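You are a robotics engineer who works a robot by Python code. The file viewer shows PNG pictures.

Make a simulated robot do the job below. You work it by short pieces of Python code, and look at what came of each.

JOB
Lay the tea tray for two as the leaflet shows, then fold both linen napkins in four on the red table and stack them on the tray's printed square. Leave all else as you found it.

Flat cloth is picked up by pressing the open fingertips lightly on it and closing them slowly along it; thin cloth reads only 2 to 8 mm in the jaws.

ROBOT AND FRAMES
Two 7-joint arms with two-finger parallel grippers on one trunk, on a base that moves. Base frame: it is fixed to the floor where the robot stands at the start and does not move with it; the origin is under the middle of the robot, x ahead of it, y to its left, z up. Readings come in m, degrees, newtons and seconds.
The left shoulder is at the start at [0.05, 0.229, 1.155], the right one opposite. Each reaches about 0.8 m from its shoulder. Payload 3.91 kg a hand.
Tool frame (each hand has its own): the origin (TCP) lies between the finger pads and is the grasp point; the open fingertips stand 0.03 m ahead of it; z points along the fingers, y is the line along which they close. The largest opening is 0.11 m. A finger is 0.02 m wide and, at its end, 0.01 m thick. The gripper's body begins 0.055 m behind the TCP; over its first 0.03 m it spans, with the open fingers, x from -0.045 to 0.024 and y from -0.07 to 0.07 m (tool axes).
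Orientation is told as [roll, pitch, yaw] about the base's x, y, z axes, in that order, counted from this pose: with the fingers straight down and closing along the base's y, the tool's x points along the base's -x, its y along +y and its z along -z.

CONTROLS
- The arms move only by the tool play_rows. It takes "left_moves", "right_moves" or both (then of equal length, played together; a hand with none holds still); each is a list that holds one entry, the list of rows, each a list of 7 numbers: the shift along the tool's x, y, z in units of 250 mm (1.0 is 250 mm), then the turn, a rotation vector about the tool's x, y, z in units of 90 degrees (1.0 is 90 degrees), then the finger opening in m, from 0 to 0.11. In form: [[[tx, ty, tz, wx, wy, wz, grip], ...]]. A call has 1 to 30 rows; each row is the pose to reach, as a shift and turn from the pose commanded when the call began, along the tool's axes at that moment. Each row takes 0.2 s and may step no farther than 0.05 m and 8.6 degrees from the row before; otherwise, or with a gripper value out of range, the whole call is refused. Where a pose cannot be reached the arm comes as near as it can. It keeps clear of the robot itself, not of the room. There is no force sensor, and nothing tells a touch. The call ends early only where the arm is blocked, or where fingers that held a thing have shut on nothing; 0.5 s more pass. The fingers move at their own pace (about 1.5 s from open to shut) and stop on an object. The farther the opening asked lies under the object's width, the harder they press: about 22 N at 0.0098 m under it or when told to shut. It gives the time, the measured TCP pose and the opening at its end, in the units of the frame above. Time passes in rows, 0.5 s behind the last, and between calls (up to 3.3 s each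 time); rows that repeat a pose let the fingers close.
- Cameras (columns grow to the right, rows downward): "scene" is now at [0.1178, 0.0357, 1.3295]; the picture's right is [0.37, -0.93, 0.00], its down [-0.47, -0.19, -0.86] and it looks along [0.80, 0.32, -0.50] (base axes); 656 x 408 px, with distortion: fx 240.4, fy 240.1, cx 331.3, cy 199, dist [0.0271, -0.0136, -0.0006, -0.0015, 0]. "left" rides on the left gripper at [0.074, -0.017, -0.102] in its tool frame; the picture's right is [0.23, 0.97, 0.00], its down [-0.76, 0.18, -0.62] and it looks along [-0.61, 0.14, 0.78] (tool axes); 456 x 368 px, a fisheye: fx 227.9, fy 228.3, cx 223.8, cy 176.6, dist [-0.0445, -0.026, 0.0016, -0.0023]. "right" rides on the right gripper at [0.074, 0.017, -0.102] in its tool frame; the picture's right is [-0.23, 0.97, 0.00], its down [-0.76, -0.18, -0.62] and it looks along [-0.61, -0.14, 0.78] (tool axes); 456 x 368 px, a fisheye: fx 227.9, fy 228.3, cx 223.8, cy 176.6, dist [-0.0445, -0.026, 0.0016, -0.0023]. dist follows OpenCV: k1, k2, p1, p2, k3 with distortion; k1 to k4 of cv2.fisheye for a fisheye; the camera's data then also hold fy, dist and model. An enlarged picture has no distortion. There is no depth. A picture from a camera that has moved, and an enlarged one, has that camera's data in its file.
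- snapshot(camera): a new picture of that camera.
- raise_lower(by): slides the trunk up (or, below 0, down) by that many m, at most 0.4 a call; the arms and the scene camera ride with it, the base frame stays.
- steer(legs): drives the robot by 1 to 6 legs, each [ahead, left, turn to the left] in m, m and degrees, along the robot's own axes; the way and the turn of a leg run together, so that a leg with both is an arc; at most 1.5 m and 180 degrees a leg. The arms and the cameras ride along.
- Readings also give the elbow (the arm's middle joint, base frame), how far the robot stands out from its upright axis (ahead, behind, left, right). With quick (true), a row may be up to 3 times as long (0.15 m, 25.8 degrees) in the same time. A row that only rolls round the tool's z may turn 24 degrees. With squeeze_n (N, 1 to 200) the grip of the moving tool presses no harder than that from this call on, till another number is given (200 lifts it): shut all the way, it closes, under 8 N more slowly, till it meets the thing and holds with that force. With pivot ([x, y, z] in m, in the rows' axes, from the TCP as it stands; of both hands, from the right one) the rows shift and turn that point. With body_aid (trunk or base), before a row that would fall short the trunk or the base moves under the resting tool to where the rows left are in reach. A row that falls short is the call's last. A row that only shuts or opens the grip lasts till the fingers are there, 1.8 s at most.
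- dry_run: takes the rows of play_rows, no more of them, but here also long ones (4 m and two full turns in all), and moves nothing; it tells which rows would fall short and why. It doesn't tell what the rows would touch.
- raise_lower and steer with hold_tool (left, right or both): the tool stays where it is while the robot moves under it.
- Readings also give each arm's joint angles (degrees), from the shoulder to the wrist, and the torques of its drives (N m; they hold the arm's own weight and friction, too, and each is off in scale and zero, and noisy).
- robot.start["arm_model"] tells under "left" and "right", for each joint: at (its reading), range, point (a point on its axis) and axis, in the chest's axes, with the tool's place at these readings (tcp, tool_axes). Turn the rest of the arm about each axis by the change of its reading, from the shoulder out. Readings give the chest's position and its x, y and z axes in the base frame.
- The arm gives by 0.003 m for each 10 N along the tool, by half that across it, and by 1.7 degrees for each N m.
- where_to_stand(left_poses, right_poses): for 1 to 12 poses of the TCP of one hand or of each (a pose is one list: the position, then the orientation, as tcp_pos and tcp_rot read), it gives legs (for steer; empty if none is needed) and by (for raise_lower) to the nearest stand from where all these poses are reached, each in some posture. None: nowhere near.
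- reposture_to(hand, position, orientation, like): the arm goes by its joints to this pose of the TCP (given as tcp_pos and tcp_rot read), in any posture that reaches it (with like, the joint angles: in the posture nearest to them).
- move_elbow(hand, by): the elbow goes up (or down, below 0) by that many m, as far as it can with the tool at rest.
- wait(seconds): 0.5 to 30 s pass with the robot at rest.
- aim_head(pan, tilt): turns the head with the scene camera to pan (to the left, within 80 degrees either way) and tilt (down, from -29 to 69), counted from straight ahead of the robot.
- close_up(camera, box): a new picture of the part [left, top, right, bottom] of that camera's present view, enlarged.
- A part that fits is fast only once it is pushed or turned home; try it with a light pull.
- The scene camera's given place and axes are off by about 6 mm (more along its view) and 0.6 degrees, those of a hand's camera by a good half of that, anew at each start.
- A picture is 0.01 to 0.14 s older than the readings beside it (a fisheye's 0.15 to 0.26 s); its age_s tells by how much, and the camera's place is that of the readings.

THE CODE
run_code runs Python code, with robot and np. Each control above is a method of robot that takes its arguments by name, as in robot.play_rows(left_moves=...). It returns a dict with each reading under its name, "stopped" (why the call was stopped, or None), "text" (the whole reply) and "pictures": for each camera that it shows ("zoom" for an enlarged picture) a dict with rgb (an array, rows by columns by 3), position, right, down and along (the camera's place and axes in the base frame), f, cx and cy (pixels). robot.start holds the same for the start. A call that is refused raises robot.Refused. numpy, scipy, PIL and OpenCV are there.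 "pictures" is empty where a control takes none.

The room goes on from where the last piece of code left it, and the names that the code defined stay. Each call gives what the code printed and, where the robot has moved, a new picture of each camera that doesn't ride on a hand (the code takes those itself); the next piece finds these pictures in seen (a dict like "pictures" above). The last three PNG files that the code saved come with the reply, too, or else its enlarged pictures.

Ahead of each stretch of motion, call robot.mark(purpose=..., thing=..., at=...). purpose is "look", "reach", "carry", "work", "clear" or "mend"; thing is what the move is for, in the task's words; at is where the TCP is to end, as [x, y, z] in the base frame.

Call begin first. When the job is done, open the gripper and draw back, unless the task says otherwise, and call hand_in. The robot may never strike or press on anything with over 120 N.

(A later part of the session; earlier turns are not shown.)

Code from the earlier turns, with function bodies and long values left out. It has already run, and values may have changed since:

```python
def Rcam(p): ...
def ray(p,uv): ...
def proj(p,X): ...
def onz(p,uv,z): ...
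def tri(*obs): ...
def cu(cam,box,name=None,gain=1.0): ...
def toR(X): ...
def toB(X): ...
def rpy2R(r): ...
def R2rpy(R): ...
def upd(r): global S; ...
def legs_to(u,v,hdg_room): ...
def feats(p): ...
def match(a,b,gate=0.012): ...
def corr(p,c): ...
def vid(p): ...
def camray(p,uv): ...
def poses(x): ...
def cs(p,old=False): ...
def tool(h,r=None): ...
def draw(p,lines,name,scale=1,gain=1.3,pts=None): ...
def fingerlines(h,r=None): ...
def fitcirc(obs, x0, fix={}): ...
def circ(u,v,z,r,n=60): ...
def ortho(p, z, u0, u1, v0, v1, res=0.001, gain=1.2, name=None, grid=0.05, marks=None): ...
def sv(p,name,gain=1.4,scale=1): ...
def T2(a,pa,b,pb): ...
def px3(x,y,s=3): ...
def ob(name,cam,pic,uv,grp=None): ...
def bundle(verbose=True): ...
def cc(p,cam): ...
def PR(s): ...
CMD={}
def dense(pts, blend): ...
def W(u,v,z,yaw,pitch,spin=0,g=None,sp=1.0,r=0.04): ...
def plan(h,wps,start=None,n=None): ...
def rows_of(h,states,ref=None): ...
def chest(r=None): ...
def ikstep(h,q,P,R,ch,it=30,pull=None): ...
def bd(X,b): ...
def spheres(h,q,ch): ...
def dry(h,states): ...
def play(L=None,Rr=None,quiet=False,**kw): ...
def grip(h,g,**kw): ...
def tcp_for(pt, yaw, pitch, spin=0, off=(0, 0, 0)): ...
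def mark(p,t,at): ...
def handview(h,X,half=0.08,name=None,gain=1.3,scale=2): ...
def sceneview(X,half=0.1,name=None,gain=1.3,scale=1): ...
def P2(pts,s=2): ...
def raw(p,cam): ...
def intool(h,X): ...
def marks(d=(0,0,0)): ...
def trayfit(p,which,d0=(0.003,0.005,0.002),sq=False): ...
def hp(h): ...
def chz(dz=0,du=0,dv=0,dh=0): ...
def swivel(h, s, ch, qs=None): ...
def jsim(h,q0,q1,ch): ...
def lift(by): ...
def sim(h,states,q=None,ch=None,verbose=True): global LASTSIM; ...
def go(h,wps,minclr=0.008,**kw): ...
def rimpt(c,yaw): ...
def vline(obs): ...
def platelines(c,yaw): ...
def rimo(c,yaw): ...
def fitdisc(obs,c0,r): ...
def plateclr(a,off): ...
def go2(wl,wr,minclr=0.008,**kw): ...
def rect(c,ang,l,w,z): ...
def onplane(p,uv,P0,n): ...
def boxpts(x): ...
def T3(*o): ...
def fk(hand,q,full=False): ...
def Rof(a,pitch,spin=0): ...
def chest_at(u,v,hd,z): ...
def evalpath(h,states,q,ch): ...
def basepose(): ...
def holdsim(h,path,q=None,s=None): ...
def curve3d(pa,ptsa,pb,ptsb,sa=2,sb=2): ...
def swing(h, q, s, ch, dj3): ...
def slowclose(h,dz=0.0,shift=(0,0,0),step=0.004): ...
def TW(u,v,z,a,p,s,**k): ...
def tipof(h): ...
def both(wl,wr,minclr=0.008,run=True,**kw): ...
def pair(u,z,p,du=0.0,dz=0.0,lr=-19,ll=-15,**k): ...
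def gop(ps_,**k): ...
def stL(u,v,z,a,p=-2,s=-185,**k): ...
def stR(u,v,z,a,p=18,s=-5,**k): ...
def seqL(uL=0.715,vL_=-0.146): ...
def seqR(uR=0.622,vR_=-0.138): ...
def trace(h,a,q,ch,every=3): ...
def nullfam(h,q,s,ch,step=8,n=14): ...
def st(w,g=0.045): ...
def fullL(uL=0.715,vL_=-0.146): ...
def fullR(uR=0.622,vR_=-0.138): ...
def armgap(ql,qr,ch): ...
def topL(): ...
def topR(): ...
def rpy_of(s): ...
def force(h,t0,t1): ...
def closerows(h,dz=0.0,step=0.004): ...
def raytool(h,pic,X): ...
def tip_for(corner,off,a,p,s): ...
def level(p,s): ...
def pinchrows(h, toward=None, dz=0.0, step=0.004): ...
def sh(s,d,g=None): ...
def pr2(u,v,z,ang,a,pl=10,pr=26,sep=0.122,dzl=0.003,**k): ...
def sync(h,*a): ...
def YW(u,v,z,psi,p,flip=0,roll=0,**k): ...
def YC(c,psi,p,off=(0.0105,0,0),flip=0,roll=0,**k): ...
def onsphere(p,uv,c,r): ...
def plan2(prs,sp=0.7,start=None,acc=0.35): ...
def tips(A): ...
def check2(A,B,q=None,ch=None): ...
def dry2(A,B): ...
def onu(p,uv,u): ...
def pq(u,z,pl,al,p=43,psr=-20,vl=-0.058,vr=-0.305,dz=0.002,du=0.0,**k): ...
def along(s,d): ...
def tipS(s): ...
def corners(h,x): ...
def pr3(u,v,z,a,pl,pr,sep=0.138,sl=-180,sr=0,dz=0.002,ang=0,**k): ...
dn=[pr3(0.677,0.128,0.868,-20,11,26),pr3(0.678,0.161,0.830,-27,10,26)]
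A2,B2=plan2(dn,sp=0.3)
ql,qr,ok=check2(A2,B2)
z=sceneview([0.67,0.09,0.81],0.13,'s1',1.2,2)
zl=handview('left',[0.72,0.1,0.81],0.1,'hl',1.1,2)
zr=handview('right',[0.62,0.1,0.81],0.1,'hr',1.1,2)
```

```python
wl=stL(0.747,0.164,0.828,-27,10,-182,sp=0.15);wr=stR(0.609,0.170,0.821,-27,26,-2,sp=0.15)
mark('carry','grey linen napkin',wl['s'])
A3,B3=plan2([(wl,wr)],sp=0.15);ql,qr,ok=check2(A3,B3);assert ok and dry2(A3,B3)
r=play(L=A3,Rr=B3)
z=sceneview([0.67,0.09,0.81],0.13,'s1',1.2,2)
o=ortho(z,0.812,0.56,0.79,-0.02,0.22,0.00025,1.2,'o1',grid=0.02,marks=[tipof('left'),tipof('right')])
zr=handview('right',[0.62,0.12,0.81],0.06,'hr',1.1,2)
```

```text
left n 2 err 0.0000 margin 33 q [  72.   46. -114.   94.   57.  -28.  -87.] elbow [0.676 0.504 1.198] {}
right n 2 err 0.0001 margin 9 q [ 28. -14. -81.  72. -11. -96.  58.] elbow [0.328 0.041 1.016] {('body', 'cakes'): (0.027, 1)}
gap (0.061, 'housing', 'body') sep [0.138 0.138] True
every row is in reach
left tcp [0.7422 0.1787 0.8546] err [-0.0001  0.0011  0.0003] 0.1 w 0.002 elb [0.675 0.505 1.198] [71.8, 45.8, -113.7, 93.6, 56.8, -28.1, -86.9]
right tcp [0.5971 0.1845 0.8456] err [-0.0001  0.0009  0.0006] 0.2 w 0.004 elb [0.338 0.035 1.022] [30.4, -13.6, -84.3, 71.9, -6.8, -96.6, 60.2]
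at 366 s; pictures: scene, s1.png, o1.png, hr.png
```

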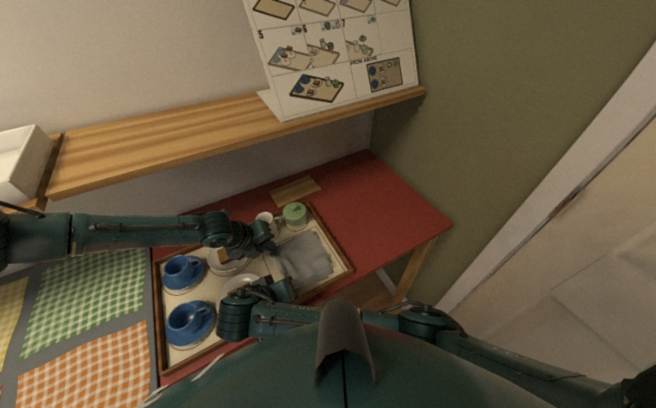

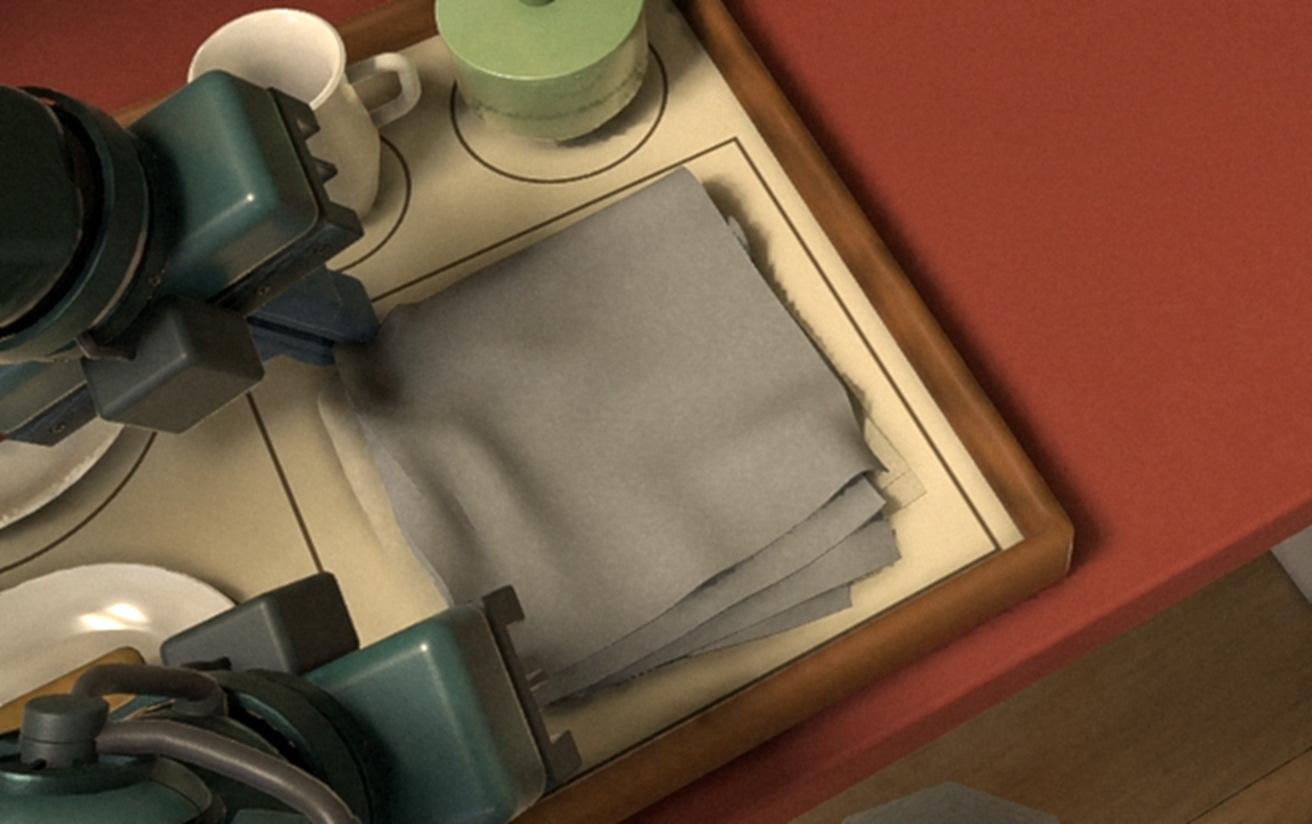

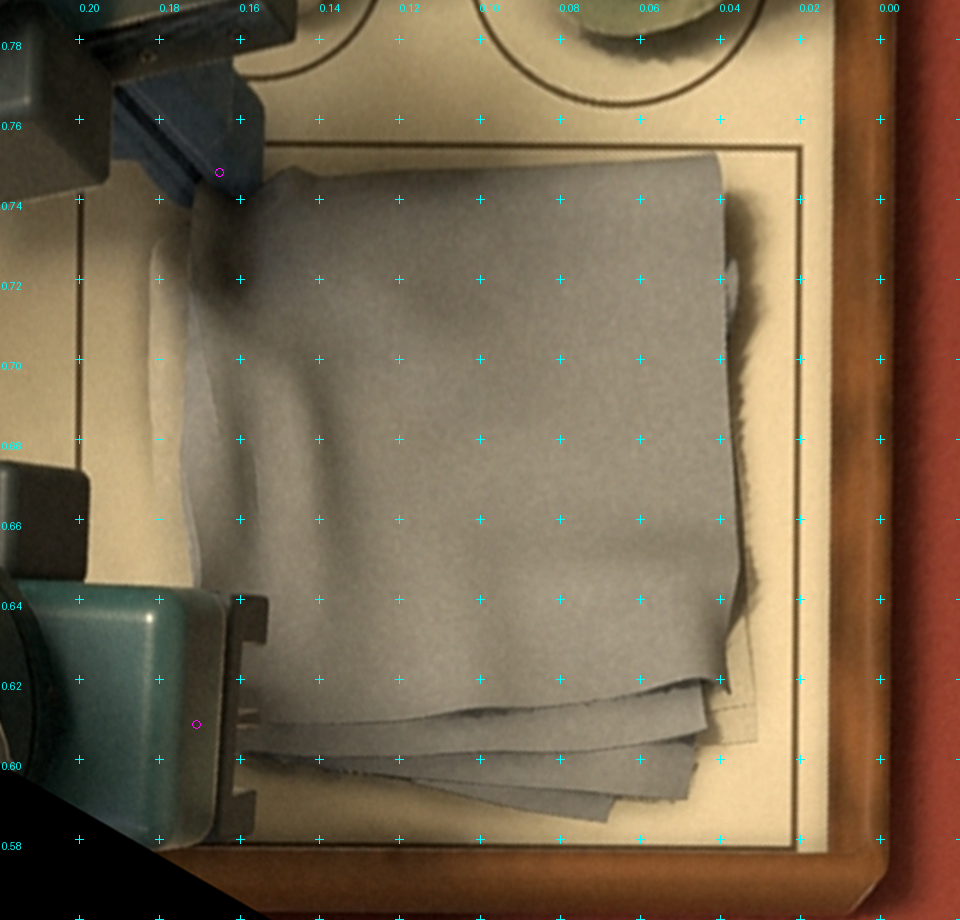

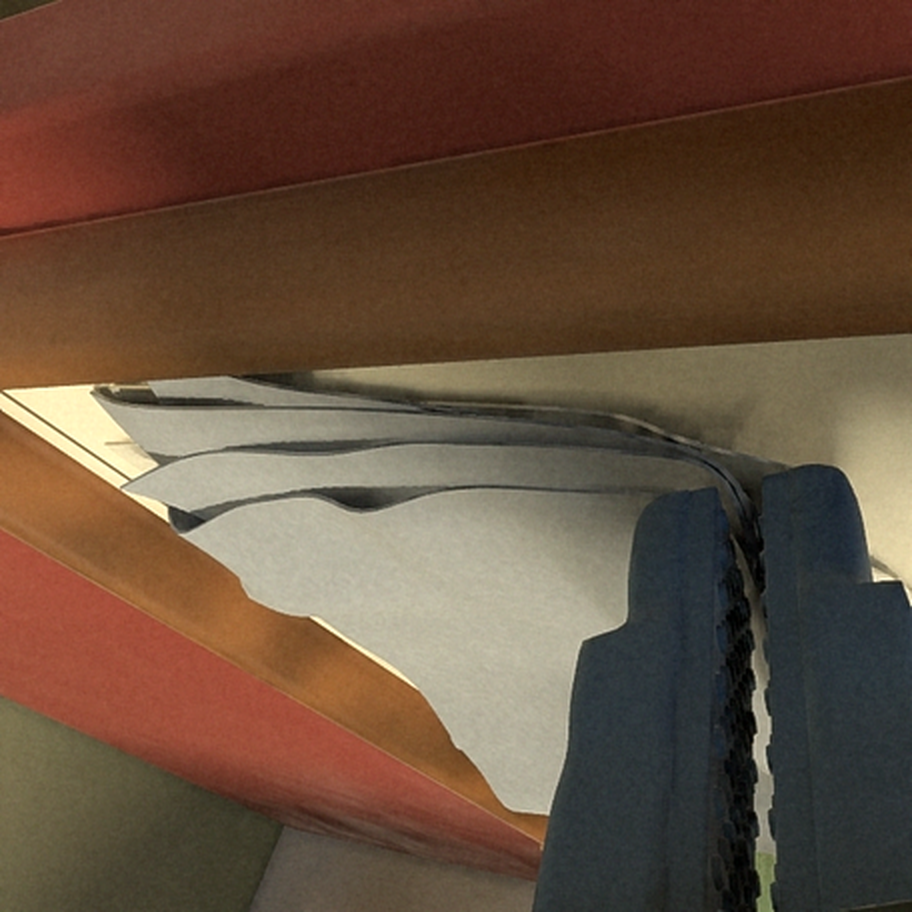

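```python
sl,sr=CMD['left'].copy(),CMD['right'].copy()
L0=[sh(sl,[0,0,0.001],0.018)];R0_=[sh(sr,[0,0,0.001],0.018)]
out=[(stL(0.743,0.174,0.850,-26,11,-182,g=0.022),stR(0.600,0.178,0.843,-26,26,-2,g=0.022)),(stL(0.733,0.185,0.895,-18,13,-182,g=0.03),stR(0.585,0.17,0.89,-20,26,-2,g=0.03))]
A4,B4=plan2(out,sp=0.4,start=(L0[0],R0_[0]));A4=np.r_[L0,A4];B4=np.r_[R0_,B4]
ql,qr,ok=check2(A4,B4);assert ok and dry2(A4,B4)
mark('clear','grey linen napkin',A4[-1])
r=play(L=A4,Rr=B4)
z=sceneview([0.67,0.09,0.81],0.13,'s1',1.2,2)
o=ortho(z,0.812,0.56,0.79,-0.02,0.22,0.00025,1.2,'o1',grid=0.02)
zr=handview('right',[0.64,0.11,0.81],0.1,'hr',1.1,2)
```

```text
left n 6 err 0.0000 margin 33 q [  81.   50. -113.  108.   56.  -48.  -81.] elbow [0.679 0.521 1.236] {}
right n 6 err 0.0000 margin 9 q [  31.   -7.  -80.   94.   -3. -106.   56.] elbow [0.329 0.001 1.018] {('body', 'cakes'): (0.028, 0)}
gap (0.062, 'housing', 'body') sep [0.138 0.141 0.144 0.146 0.148 0.149] True
every row is in reach
left tcp [0.7262 0.1941 0.9232] err [-0.0004 -0.0001  0.0004] 0.3 w 0.03 elb [0.679 0.522 1.234] [80.5, 50.0, -112.3, 108.2, 55.6, -47.7, -81.1]
right tcp [0.5722 0.1809 0.9157] err [-0.0005  0.0007  0.0004] 0.3 w 0.0302 elb [0.327 0.003 1.017] [30.8, -7.3, -79.9, 93.9, -3.4, -106.2, 54.7]
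at 368 s; pictures: scene, s1.png, o1.png, hr.png
```

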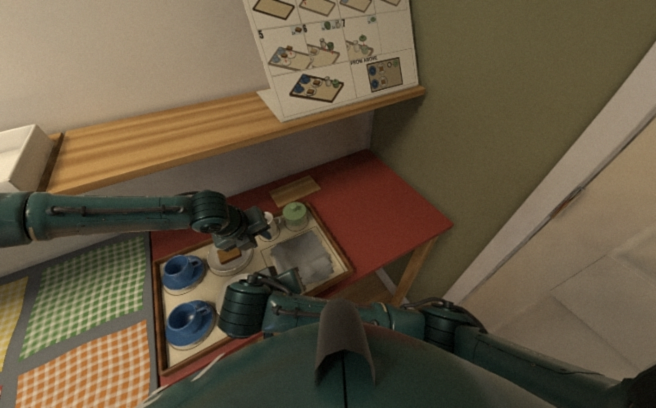

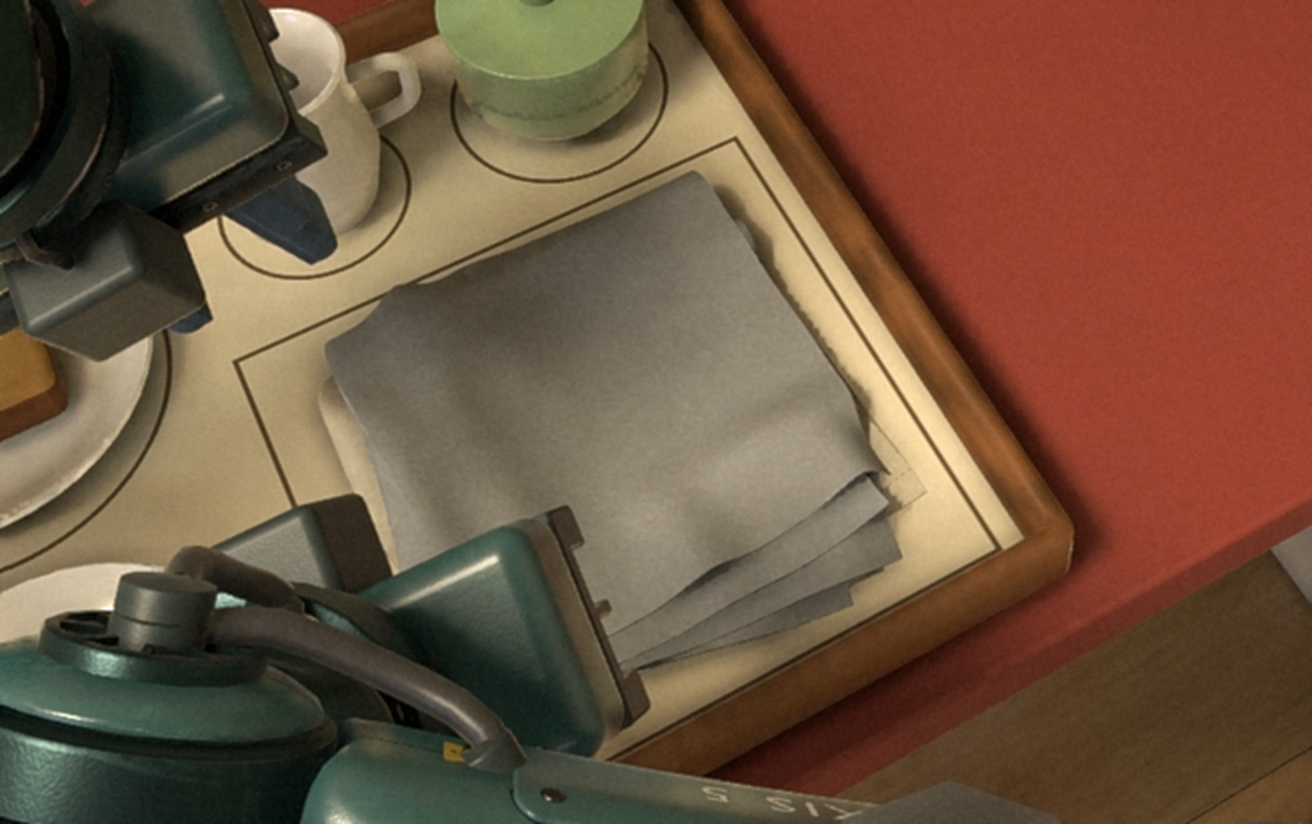

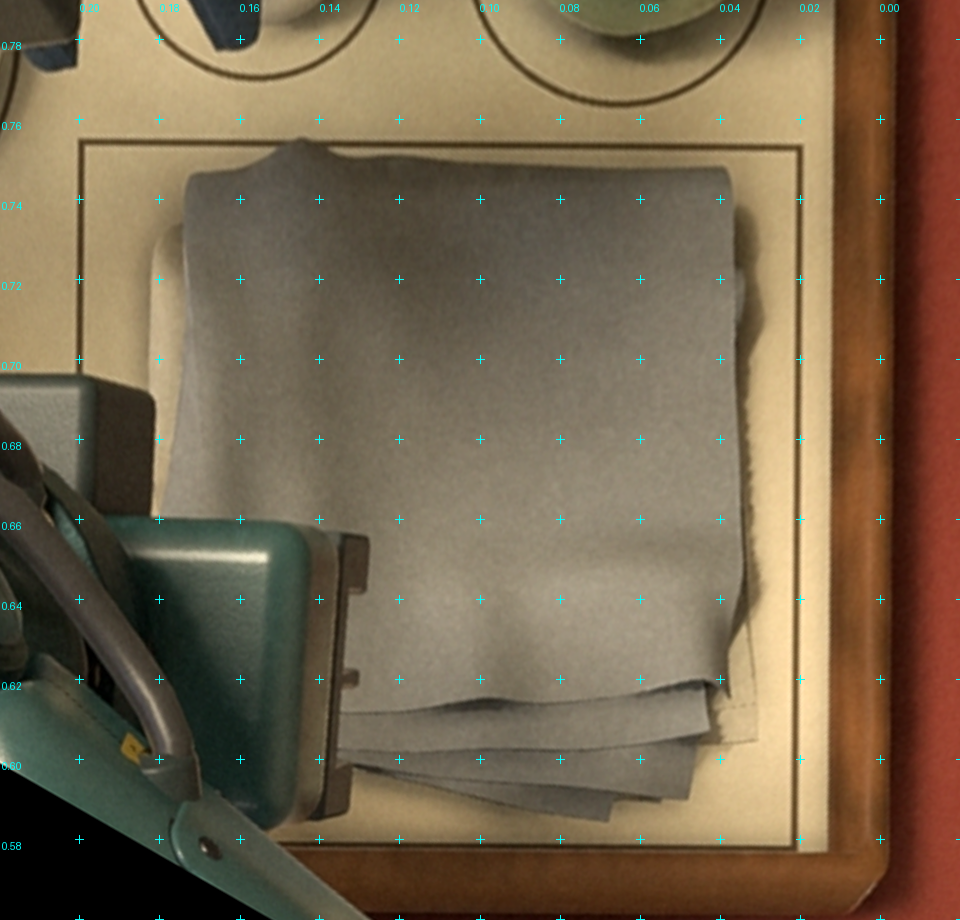

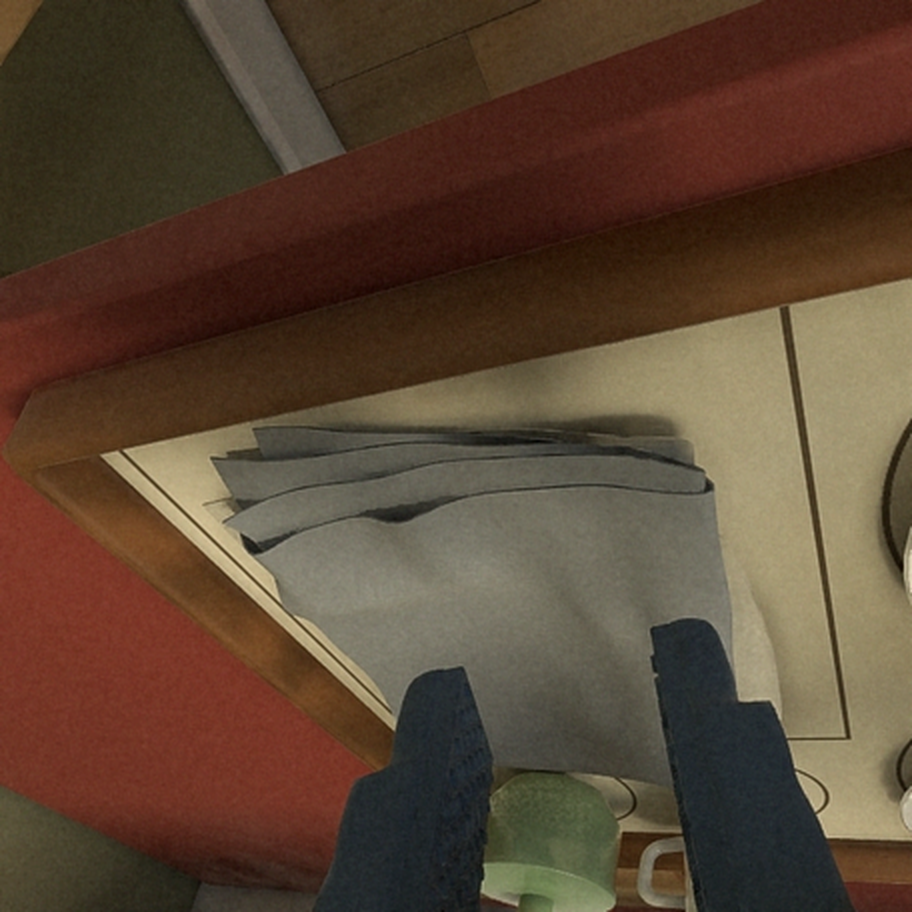

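```python
zl=handview('left',[0.72,0.11,0.815],0.085,'hl',1.2,2)
zr2=handview('right',[0.62,0.11,0.81],0.075,'hr',1.2,2)
o=ortho(zr2,0.812,0.56,0.70,-0.0,0.22,0.0002,1.2,'o1',grid=0.02)
for nm,a,b in (('c1',(853,604),(254,428)),('c2',(902,556),(211,458)),('c3',(889,504),(224,522))): print(nm,T3((z,a,2),(zr,b,2)))
```

```text
c1 (array([0.5862, 0.0661, 0.805 ]), 0.0014)
c2 (array([0.5919, 0.0459, 0.8054]), 0.0014)
c3 (array([0.6042, 0.0435, 0.8159]), 0.0011)
at 368 s; pictures: hl.png, hr.png, o1.png
```

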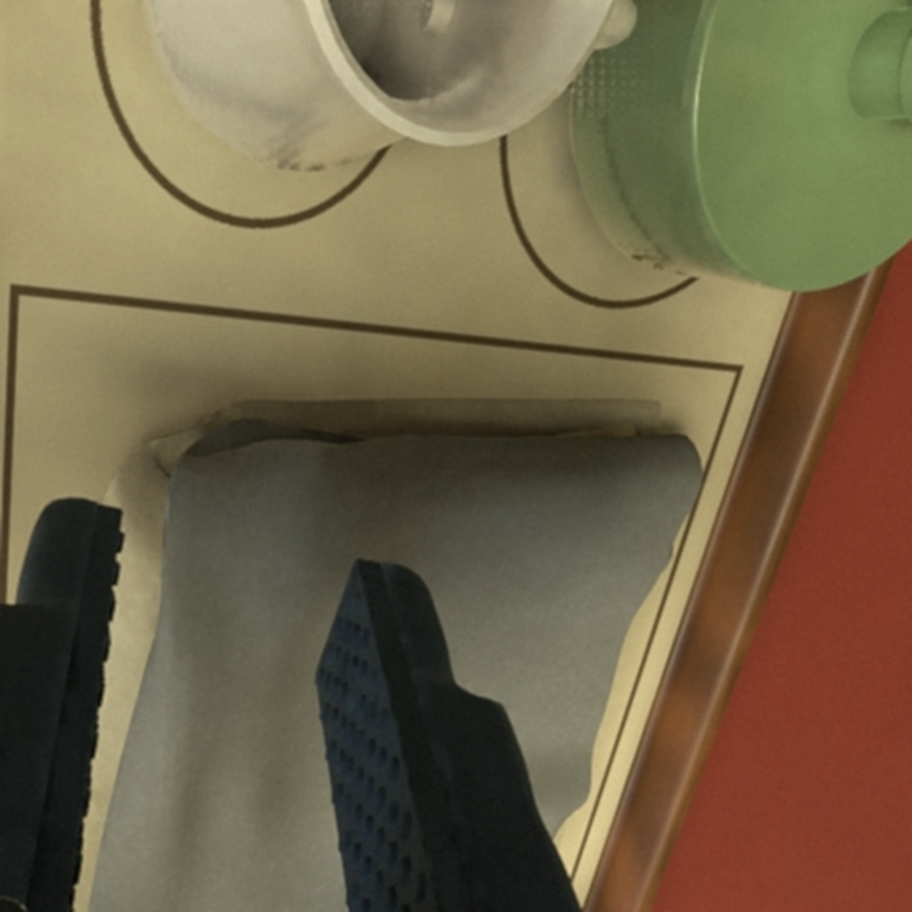

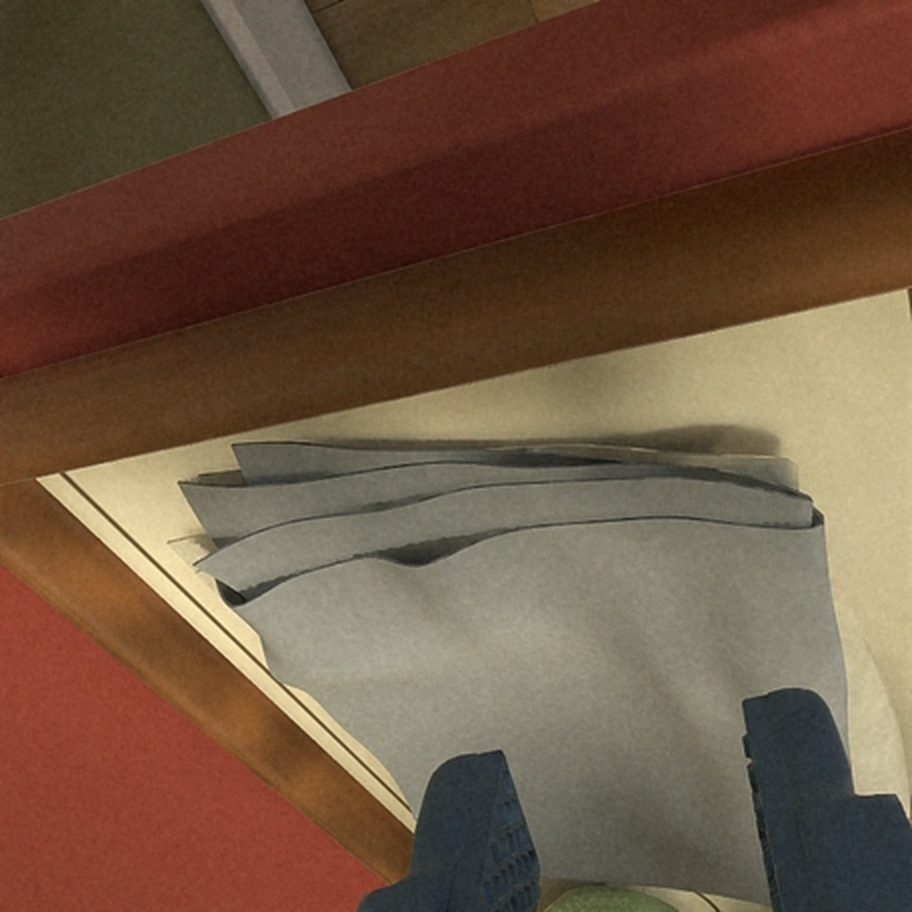

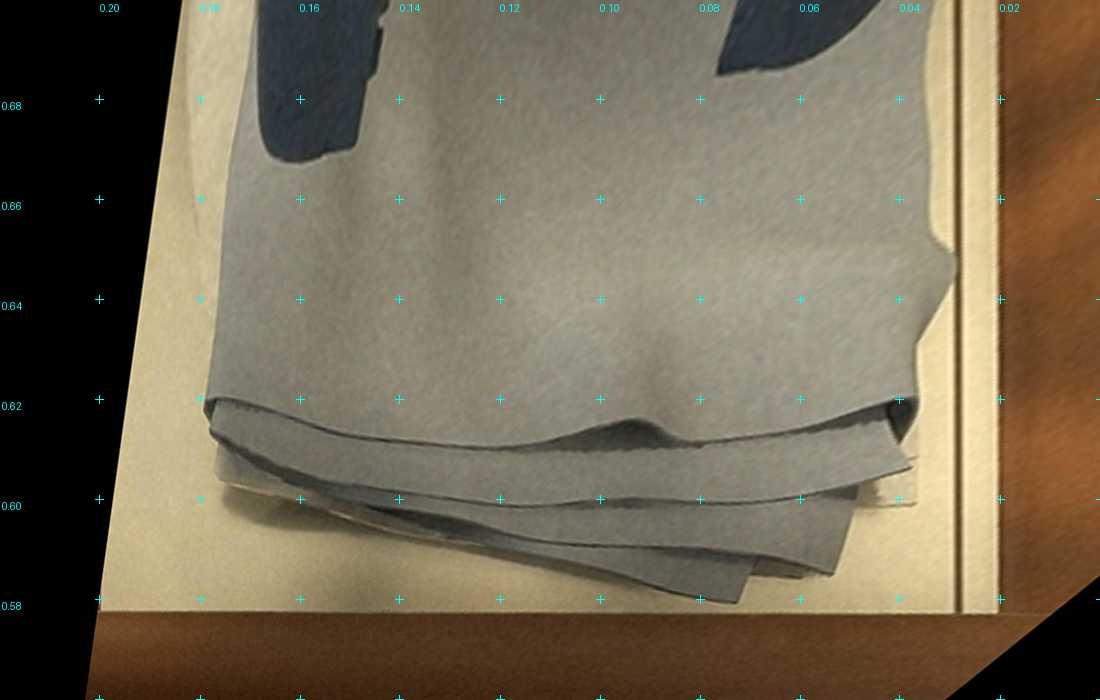

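```python
print('far right',T3((z,(697,173),2),(zl,(692,445),2)))
print('far left',T3((z,(327,345),2),(zl,(175,465),2)))
print('bump',T3((z,(400,286),2),(zl,(325,442),2)),T3((z,(400,286),2),(zl,(240,420),2)))
print('c4',T3((z,(890,475),2),(zr2,(217,582),2)))
print('wave',T3((z,(715,568),2),(zr2,(418,565),2)))
print('sq far right',T3((z,(737,139),2),(zl,(740,368),2)),'sq far left',T3((z,(235,361),2),(zl,(15,289),2)))
```

```text
far right (array([0.743 , 0.0388, 0.8204]), 0.0023)
far left (array([0.735 , 0.1713, 0.829 ]), 0.0016)
bump (array([0.7413, 0.1435, 0.8338]), 0.0023) (array([0.7449, 0.1492, 0.822 ]), 0.0053)
c4 (array([0.6156, 0.0369, 0.8097]), 0.0008)
wave (array([0.6113, 0.0987, 0.818 ]), 0.0011)
sq far right (array([0.7598, 0.0157, 0.8049]), 0.0026) sq far left (array([0.7614, 0.198 , 0.8031]), 0.0017)
at 368 s; pictures: none, as the robot has not moved
```

```python
wl=[stL(0.70,0.24,0.94,-12,13,-184,r=0.04),stL(0.63,0.33,0.99,-5,13,-186,g=0.05)]
wr=[YC([0.612,0.125,0.865],0,26,g=0.07,r=0.03),YC([0.630,0.103,0.822],0,26,g=0.08,sp=0.6)]
both(wl,wr,run=False)
n=max(len(plan('left',wl)),len(plan('right',wr)));a=plan('left',wl,n=n);b=plan('right',wr,n=n);ql,qr,ok=check2(a,b);print(dry2(a,b))
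```

```text
left n 7 err 0.0039 margin 0 q [  93.   76. -113.  144.   59.  -75.  -83.] elbow [0.614 0.639 1.273] {('cam', 'shelf'): (0.029, 1)}
right n 7 err 0.0000 margin 11 q [ 32.   7. -68.  89.  16. -74.  39.] elbow [ 0.297 -0.07   1.017] {}
right path (np.float64(0.0), 11, 6, np.float64(0.215), np.float64(0.178))
sep [0.143 0.137 0.147 0.178 0.224 0.262 0.28 ]
left n 7 err 0.0039 margin 0 q [  93.   76. -113.  144.   59.  -75.  -83.] elbow [0.614 0.639 1.273] {('cam', 'shelf'): (0.029, 1)}
right n 7 err 0.0000 margin 11 q [ 32.   7. -68.  89.  16. -74.  39.] elbow [ 0.297 -0.07   1.017] {}
gap (0.037, 'body', 'housing') sep [0.143 0.137 0.147 0.178 0.224 0.262 0.28 ] False
left hand would fall short: row 7 (row 7: joint 4 at its end (1 is at the shoulder); short by 0.005 m and 0.0 degrees; the last pose is in reach with the trunk moved by -0.2 m; with body_aid the robot looks for a place from which the rows are in reach)
False
at 368 s; pictures: scene
```

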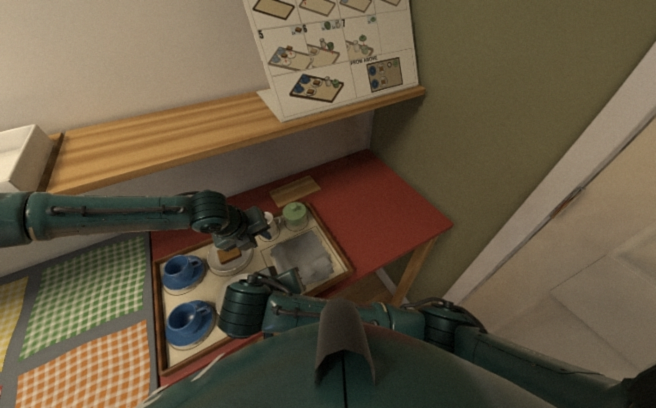

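```python
wl=[stL(0.712,0.235,0.925,-12,13,-184,r=0.04),stL(0.685,0.285,0.96,-5,13,-186,g=0.05)]
wr=[YC([0.592,0.125,0.865],0,26,g=0.07,r=0.03),YC([0.630,0.103,0.822],0,26,g=0.08,sp=0.6)]
n=max(len(plan('left',wl)),len(plan('right',wr)));a=plan('left',wl,n=n);b=plan('right',wr,n=n);ql,qr,ok=check2(a,b)
assert ok and dry2(a,b)
mark('reach','grey linen napkin',b[-1])
r=play(L=a,Rr=b)
zr2=handview('right',[0.62,0.10,0.81],0.075,'hr',1.2,2);cR=corners('right',0.0105);print(cR)
o=ortho(zr2,0.813,0.56,0.70,-0.0,0.22,0.0002,1.2,'o1',grid=0.02,marks=cR)
```

```text
left n 7 err 0.0001 margin 15 q [  92.   63. -115.  129.   61.  -69.  -84.] elbow [0.653 0.587 1.274] {('cam', 'shelf'): (0.026, 3)}
right n 7 err 0.0000 margin 11 q [ 32.   7. -68.  89.  16. -74.  39.] elbow [ 0.298 -0.071  1.018] {}
gap (0.052, 'body', 'housing') sep [0.147 0.145 0.152 0.172 0.196 0.219 0.23 ] True
every row is in reach
left tcp [0.6776 0.2878 0.9895] err [-0.0006  0.0002  0.0004] 0.3 w 0.0512 elb [0.652 0.588 1.274] [92.1, 63.7, -115.5, 129.4, 60.6, -68.4, -84.0]
right tcp [0.6266 0.1036 0.8541] err [0.0003 0.0006 0.0005] 0.1 w 0.081 elb [ 0.299 -0.071  1.019] [32.1, 7.0, -68.4, 88.4, 16.0, -74.0, 39.4]
[array([0.6303, 0.1441, 0.8225]), array([0.6303, 0.0631, 0.8226])]
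at 370 s; pictures: scene, hr.png, o1.png
```

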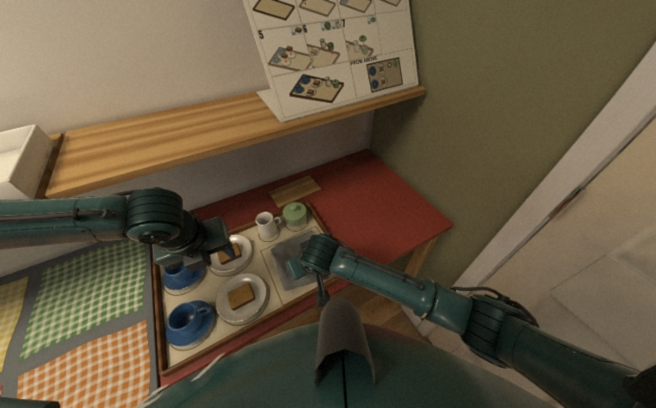

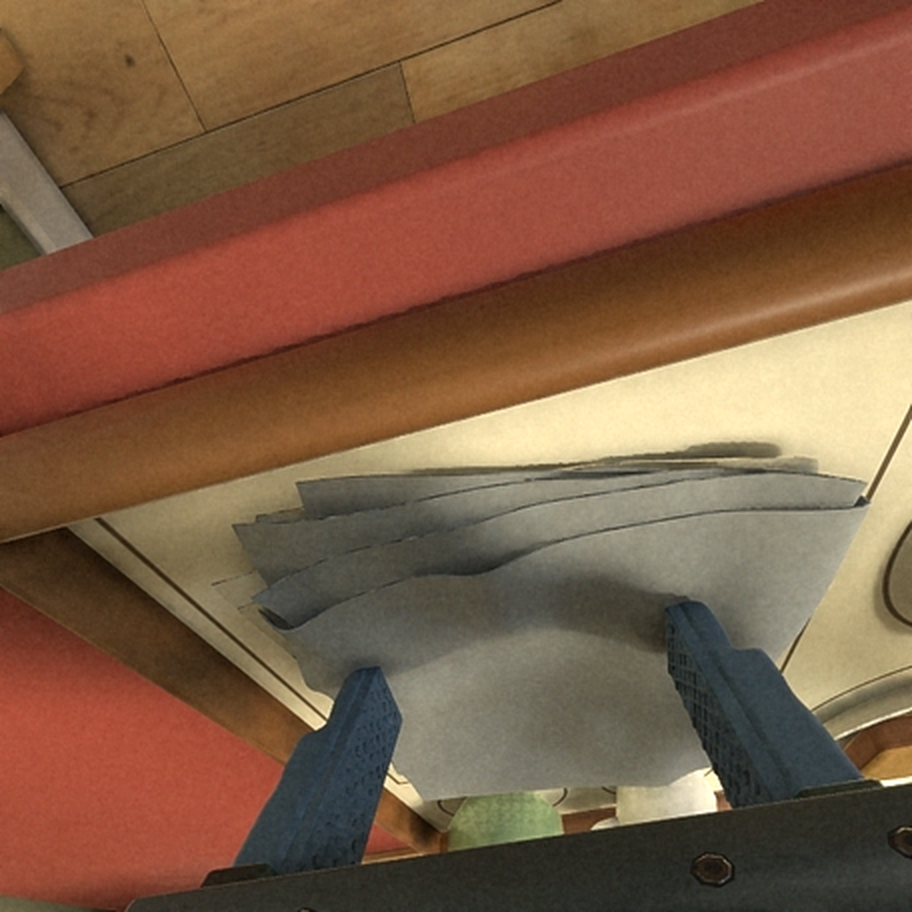

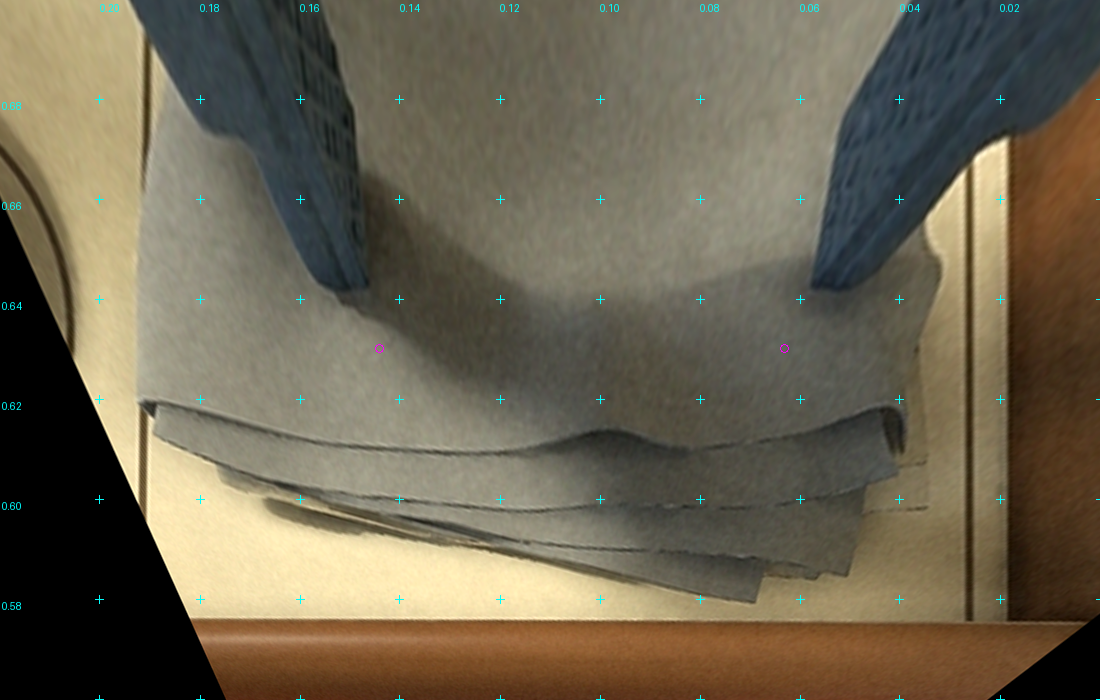

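```python
wr=[YC([0.629,0.102,0.8105],0,26,g=0.08,sp=0.15,r=0.002),YC([0.620,0.109,0.8103],0,26,g=0.08,sp=0.08)]
mark('work','grey linen napkin',wr[-1]['s'])
r=go('right',wr,minclr=0.0)
zr2=handview('right',[0.62,0.10,0.81],0.085,'hr',1.2,2);cR=corners('right',0.0105);print(cR)
o=ortho(zr2,0.810,0.56,0.70,-0.0,0.22,0.0002,1.2,'o1',grid=0.02,marks=cR)
z=sceneview([0.67,0.09,0.81],0.13,'s1',1.2,2)
```

```text
right n 5 err 0.0001 margin 30 q [ 30.   8. -69.  89.  14. -73.  40.] elbow [ 0.291 -0.069  1.014] {}
right tcp [0.6164 0.1098 0.8426] err [0.0001 0.0008 0.0007] 0.2 w 0.078 elb [ 0.29  -0.068  1.013] [30.2, 7.4, -69.3, 88.8, 14.0, -72.9, 40.5]
[array([0.6203, 0.1488, 0.811 ]), array([0.6202, 0.0708, 0.811 ])]
at 372 s; pictures: scene, hr.png, o1.png, s1.png
```

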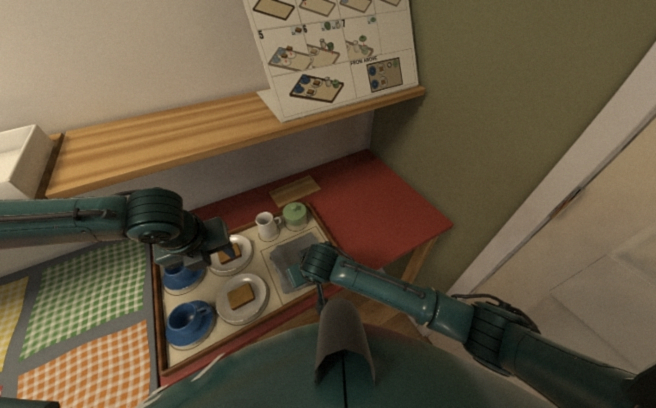

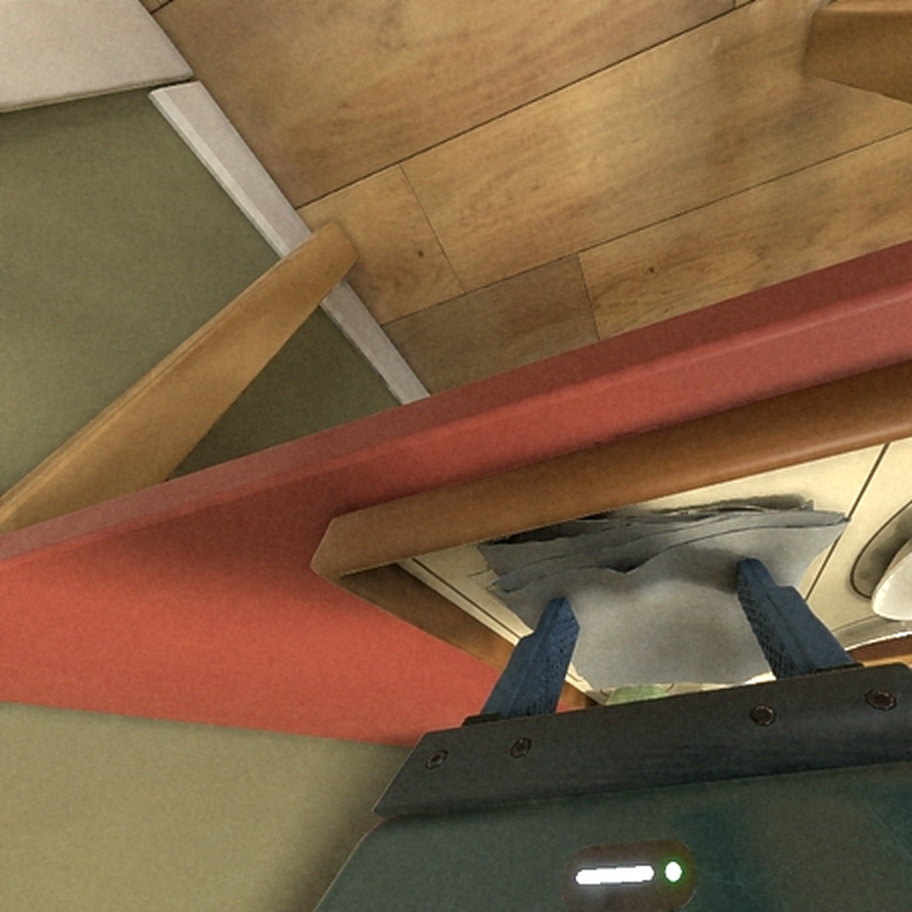

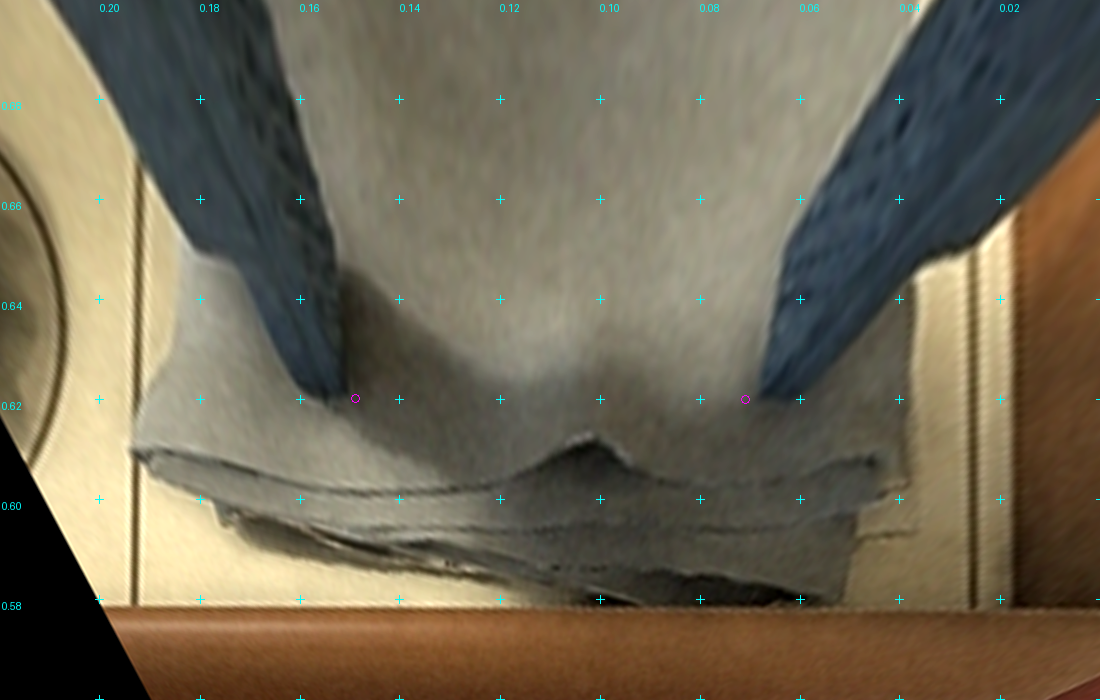

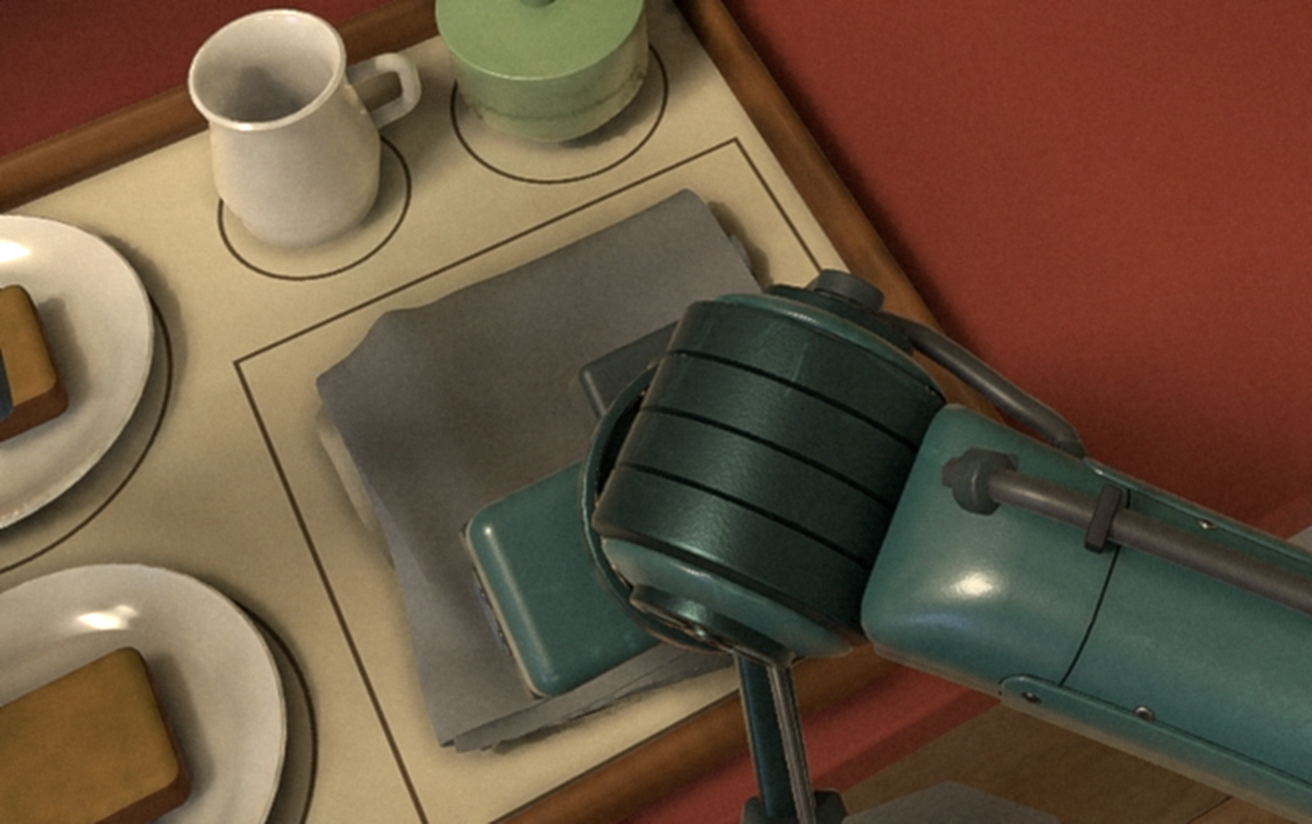

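```python
zr3=handview('right',[0.60,0.07,0.81],0.035,'hr',1.4,2)
o=ortho(z,0.812,0.56,0.79,-0.02,0.22,0.00025,1.4,'o1',grid=0.02)
zl=handview('left',[0.66,0.11,0.815],0.12,'hl',1.3,2)
```

```text
at 372 s; pictures: hr.png, o1.png, hl.png
```

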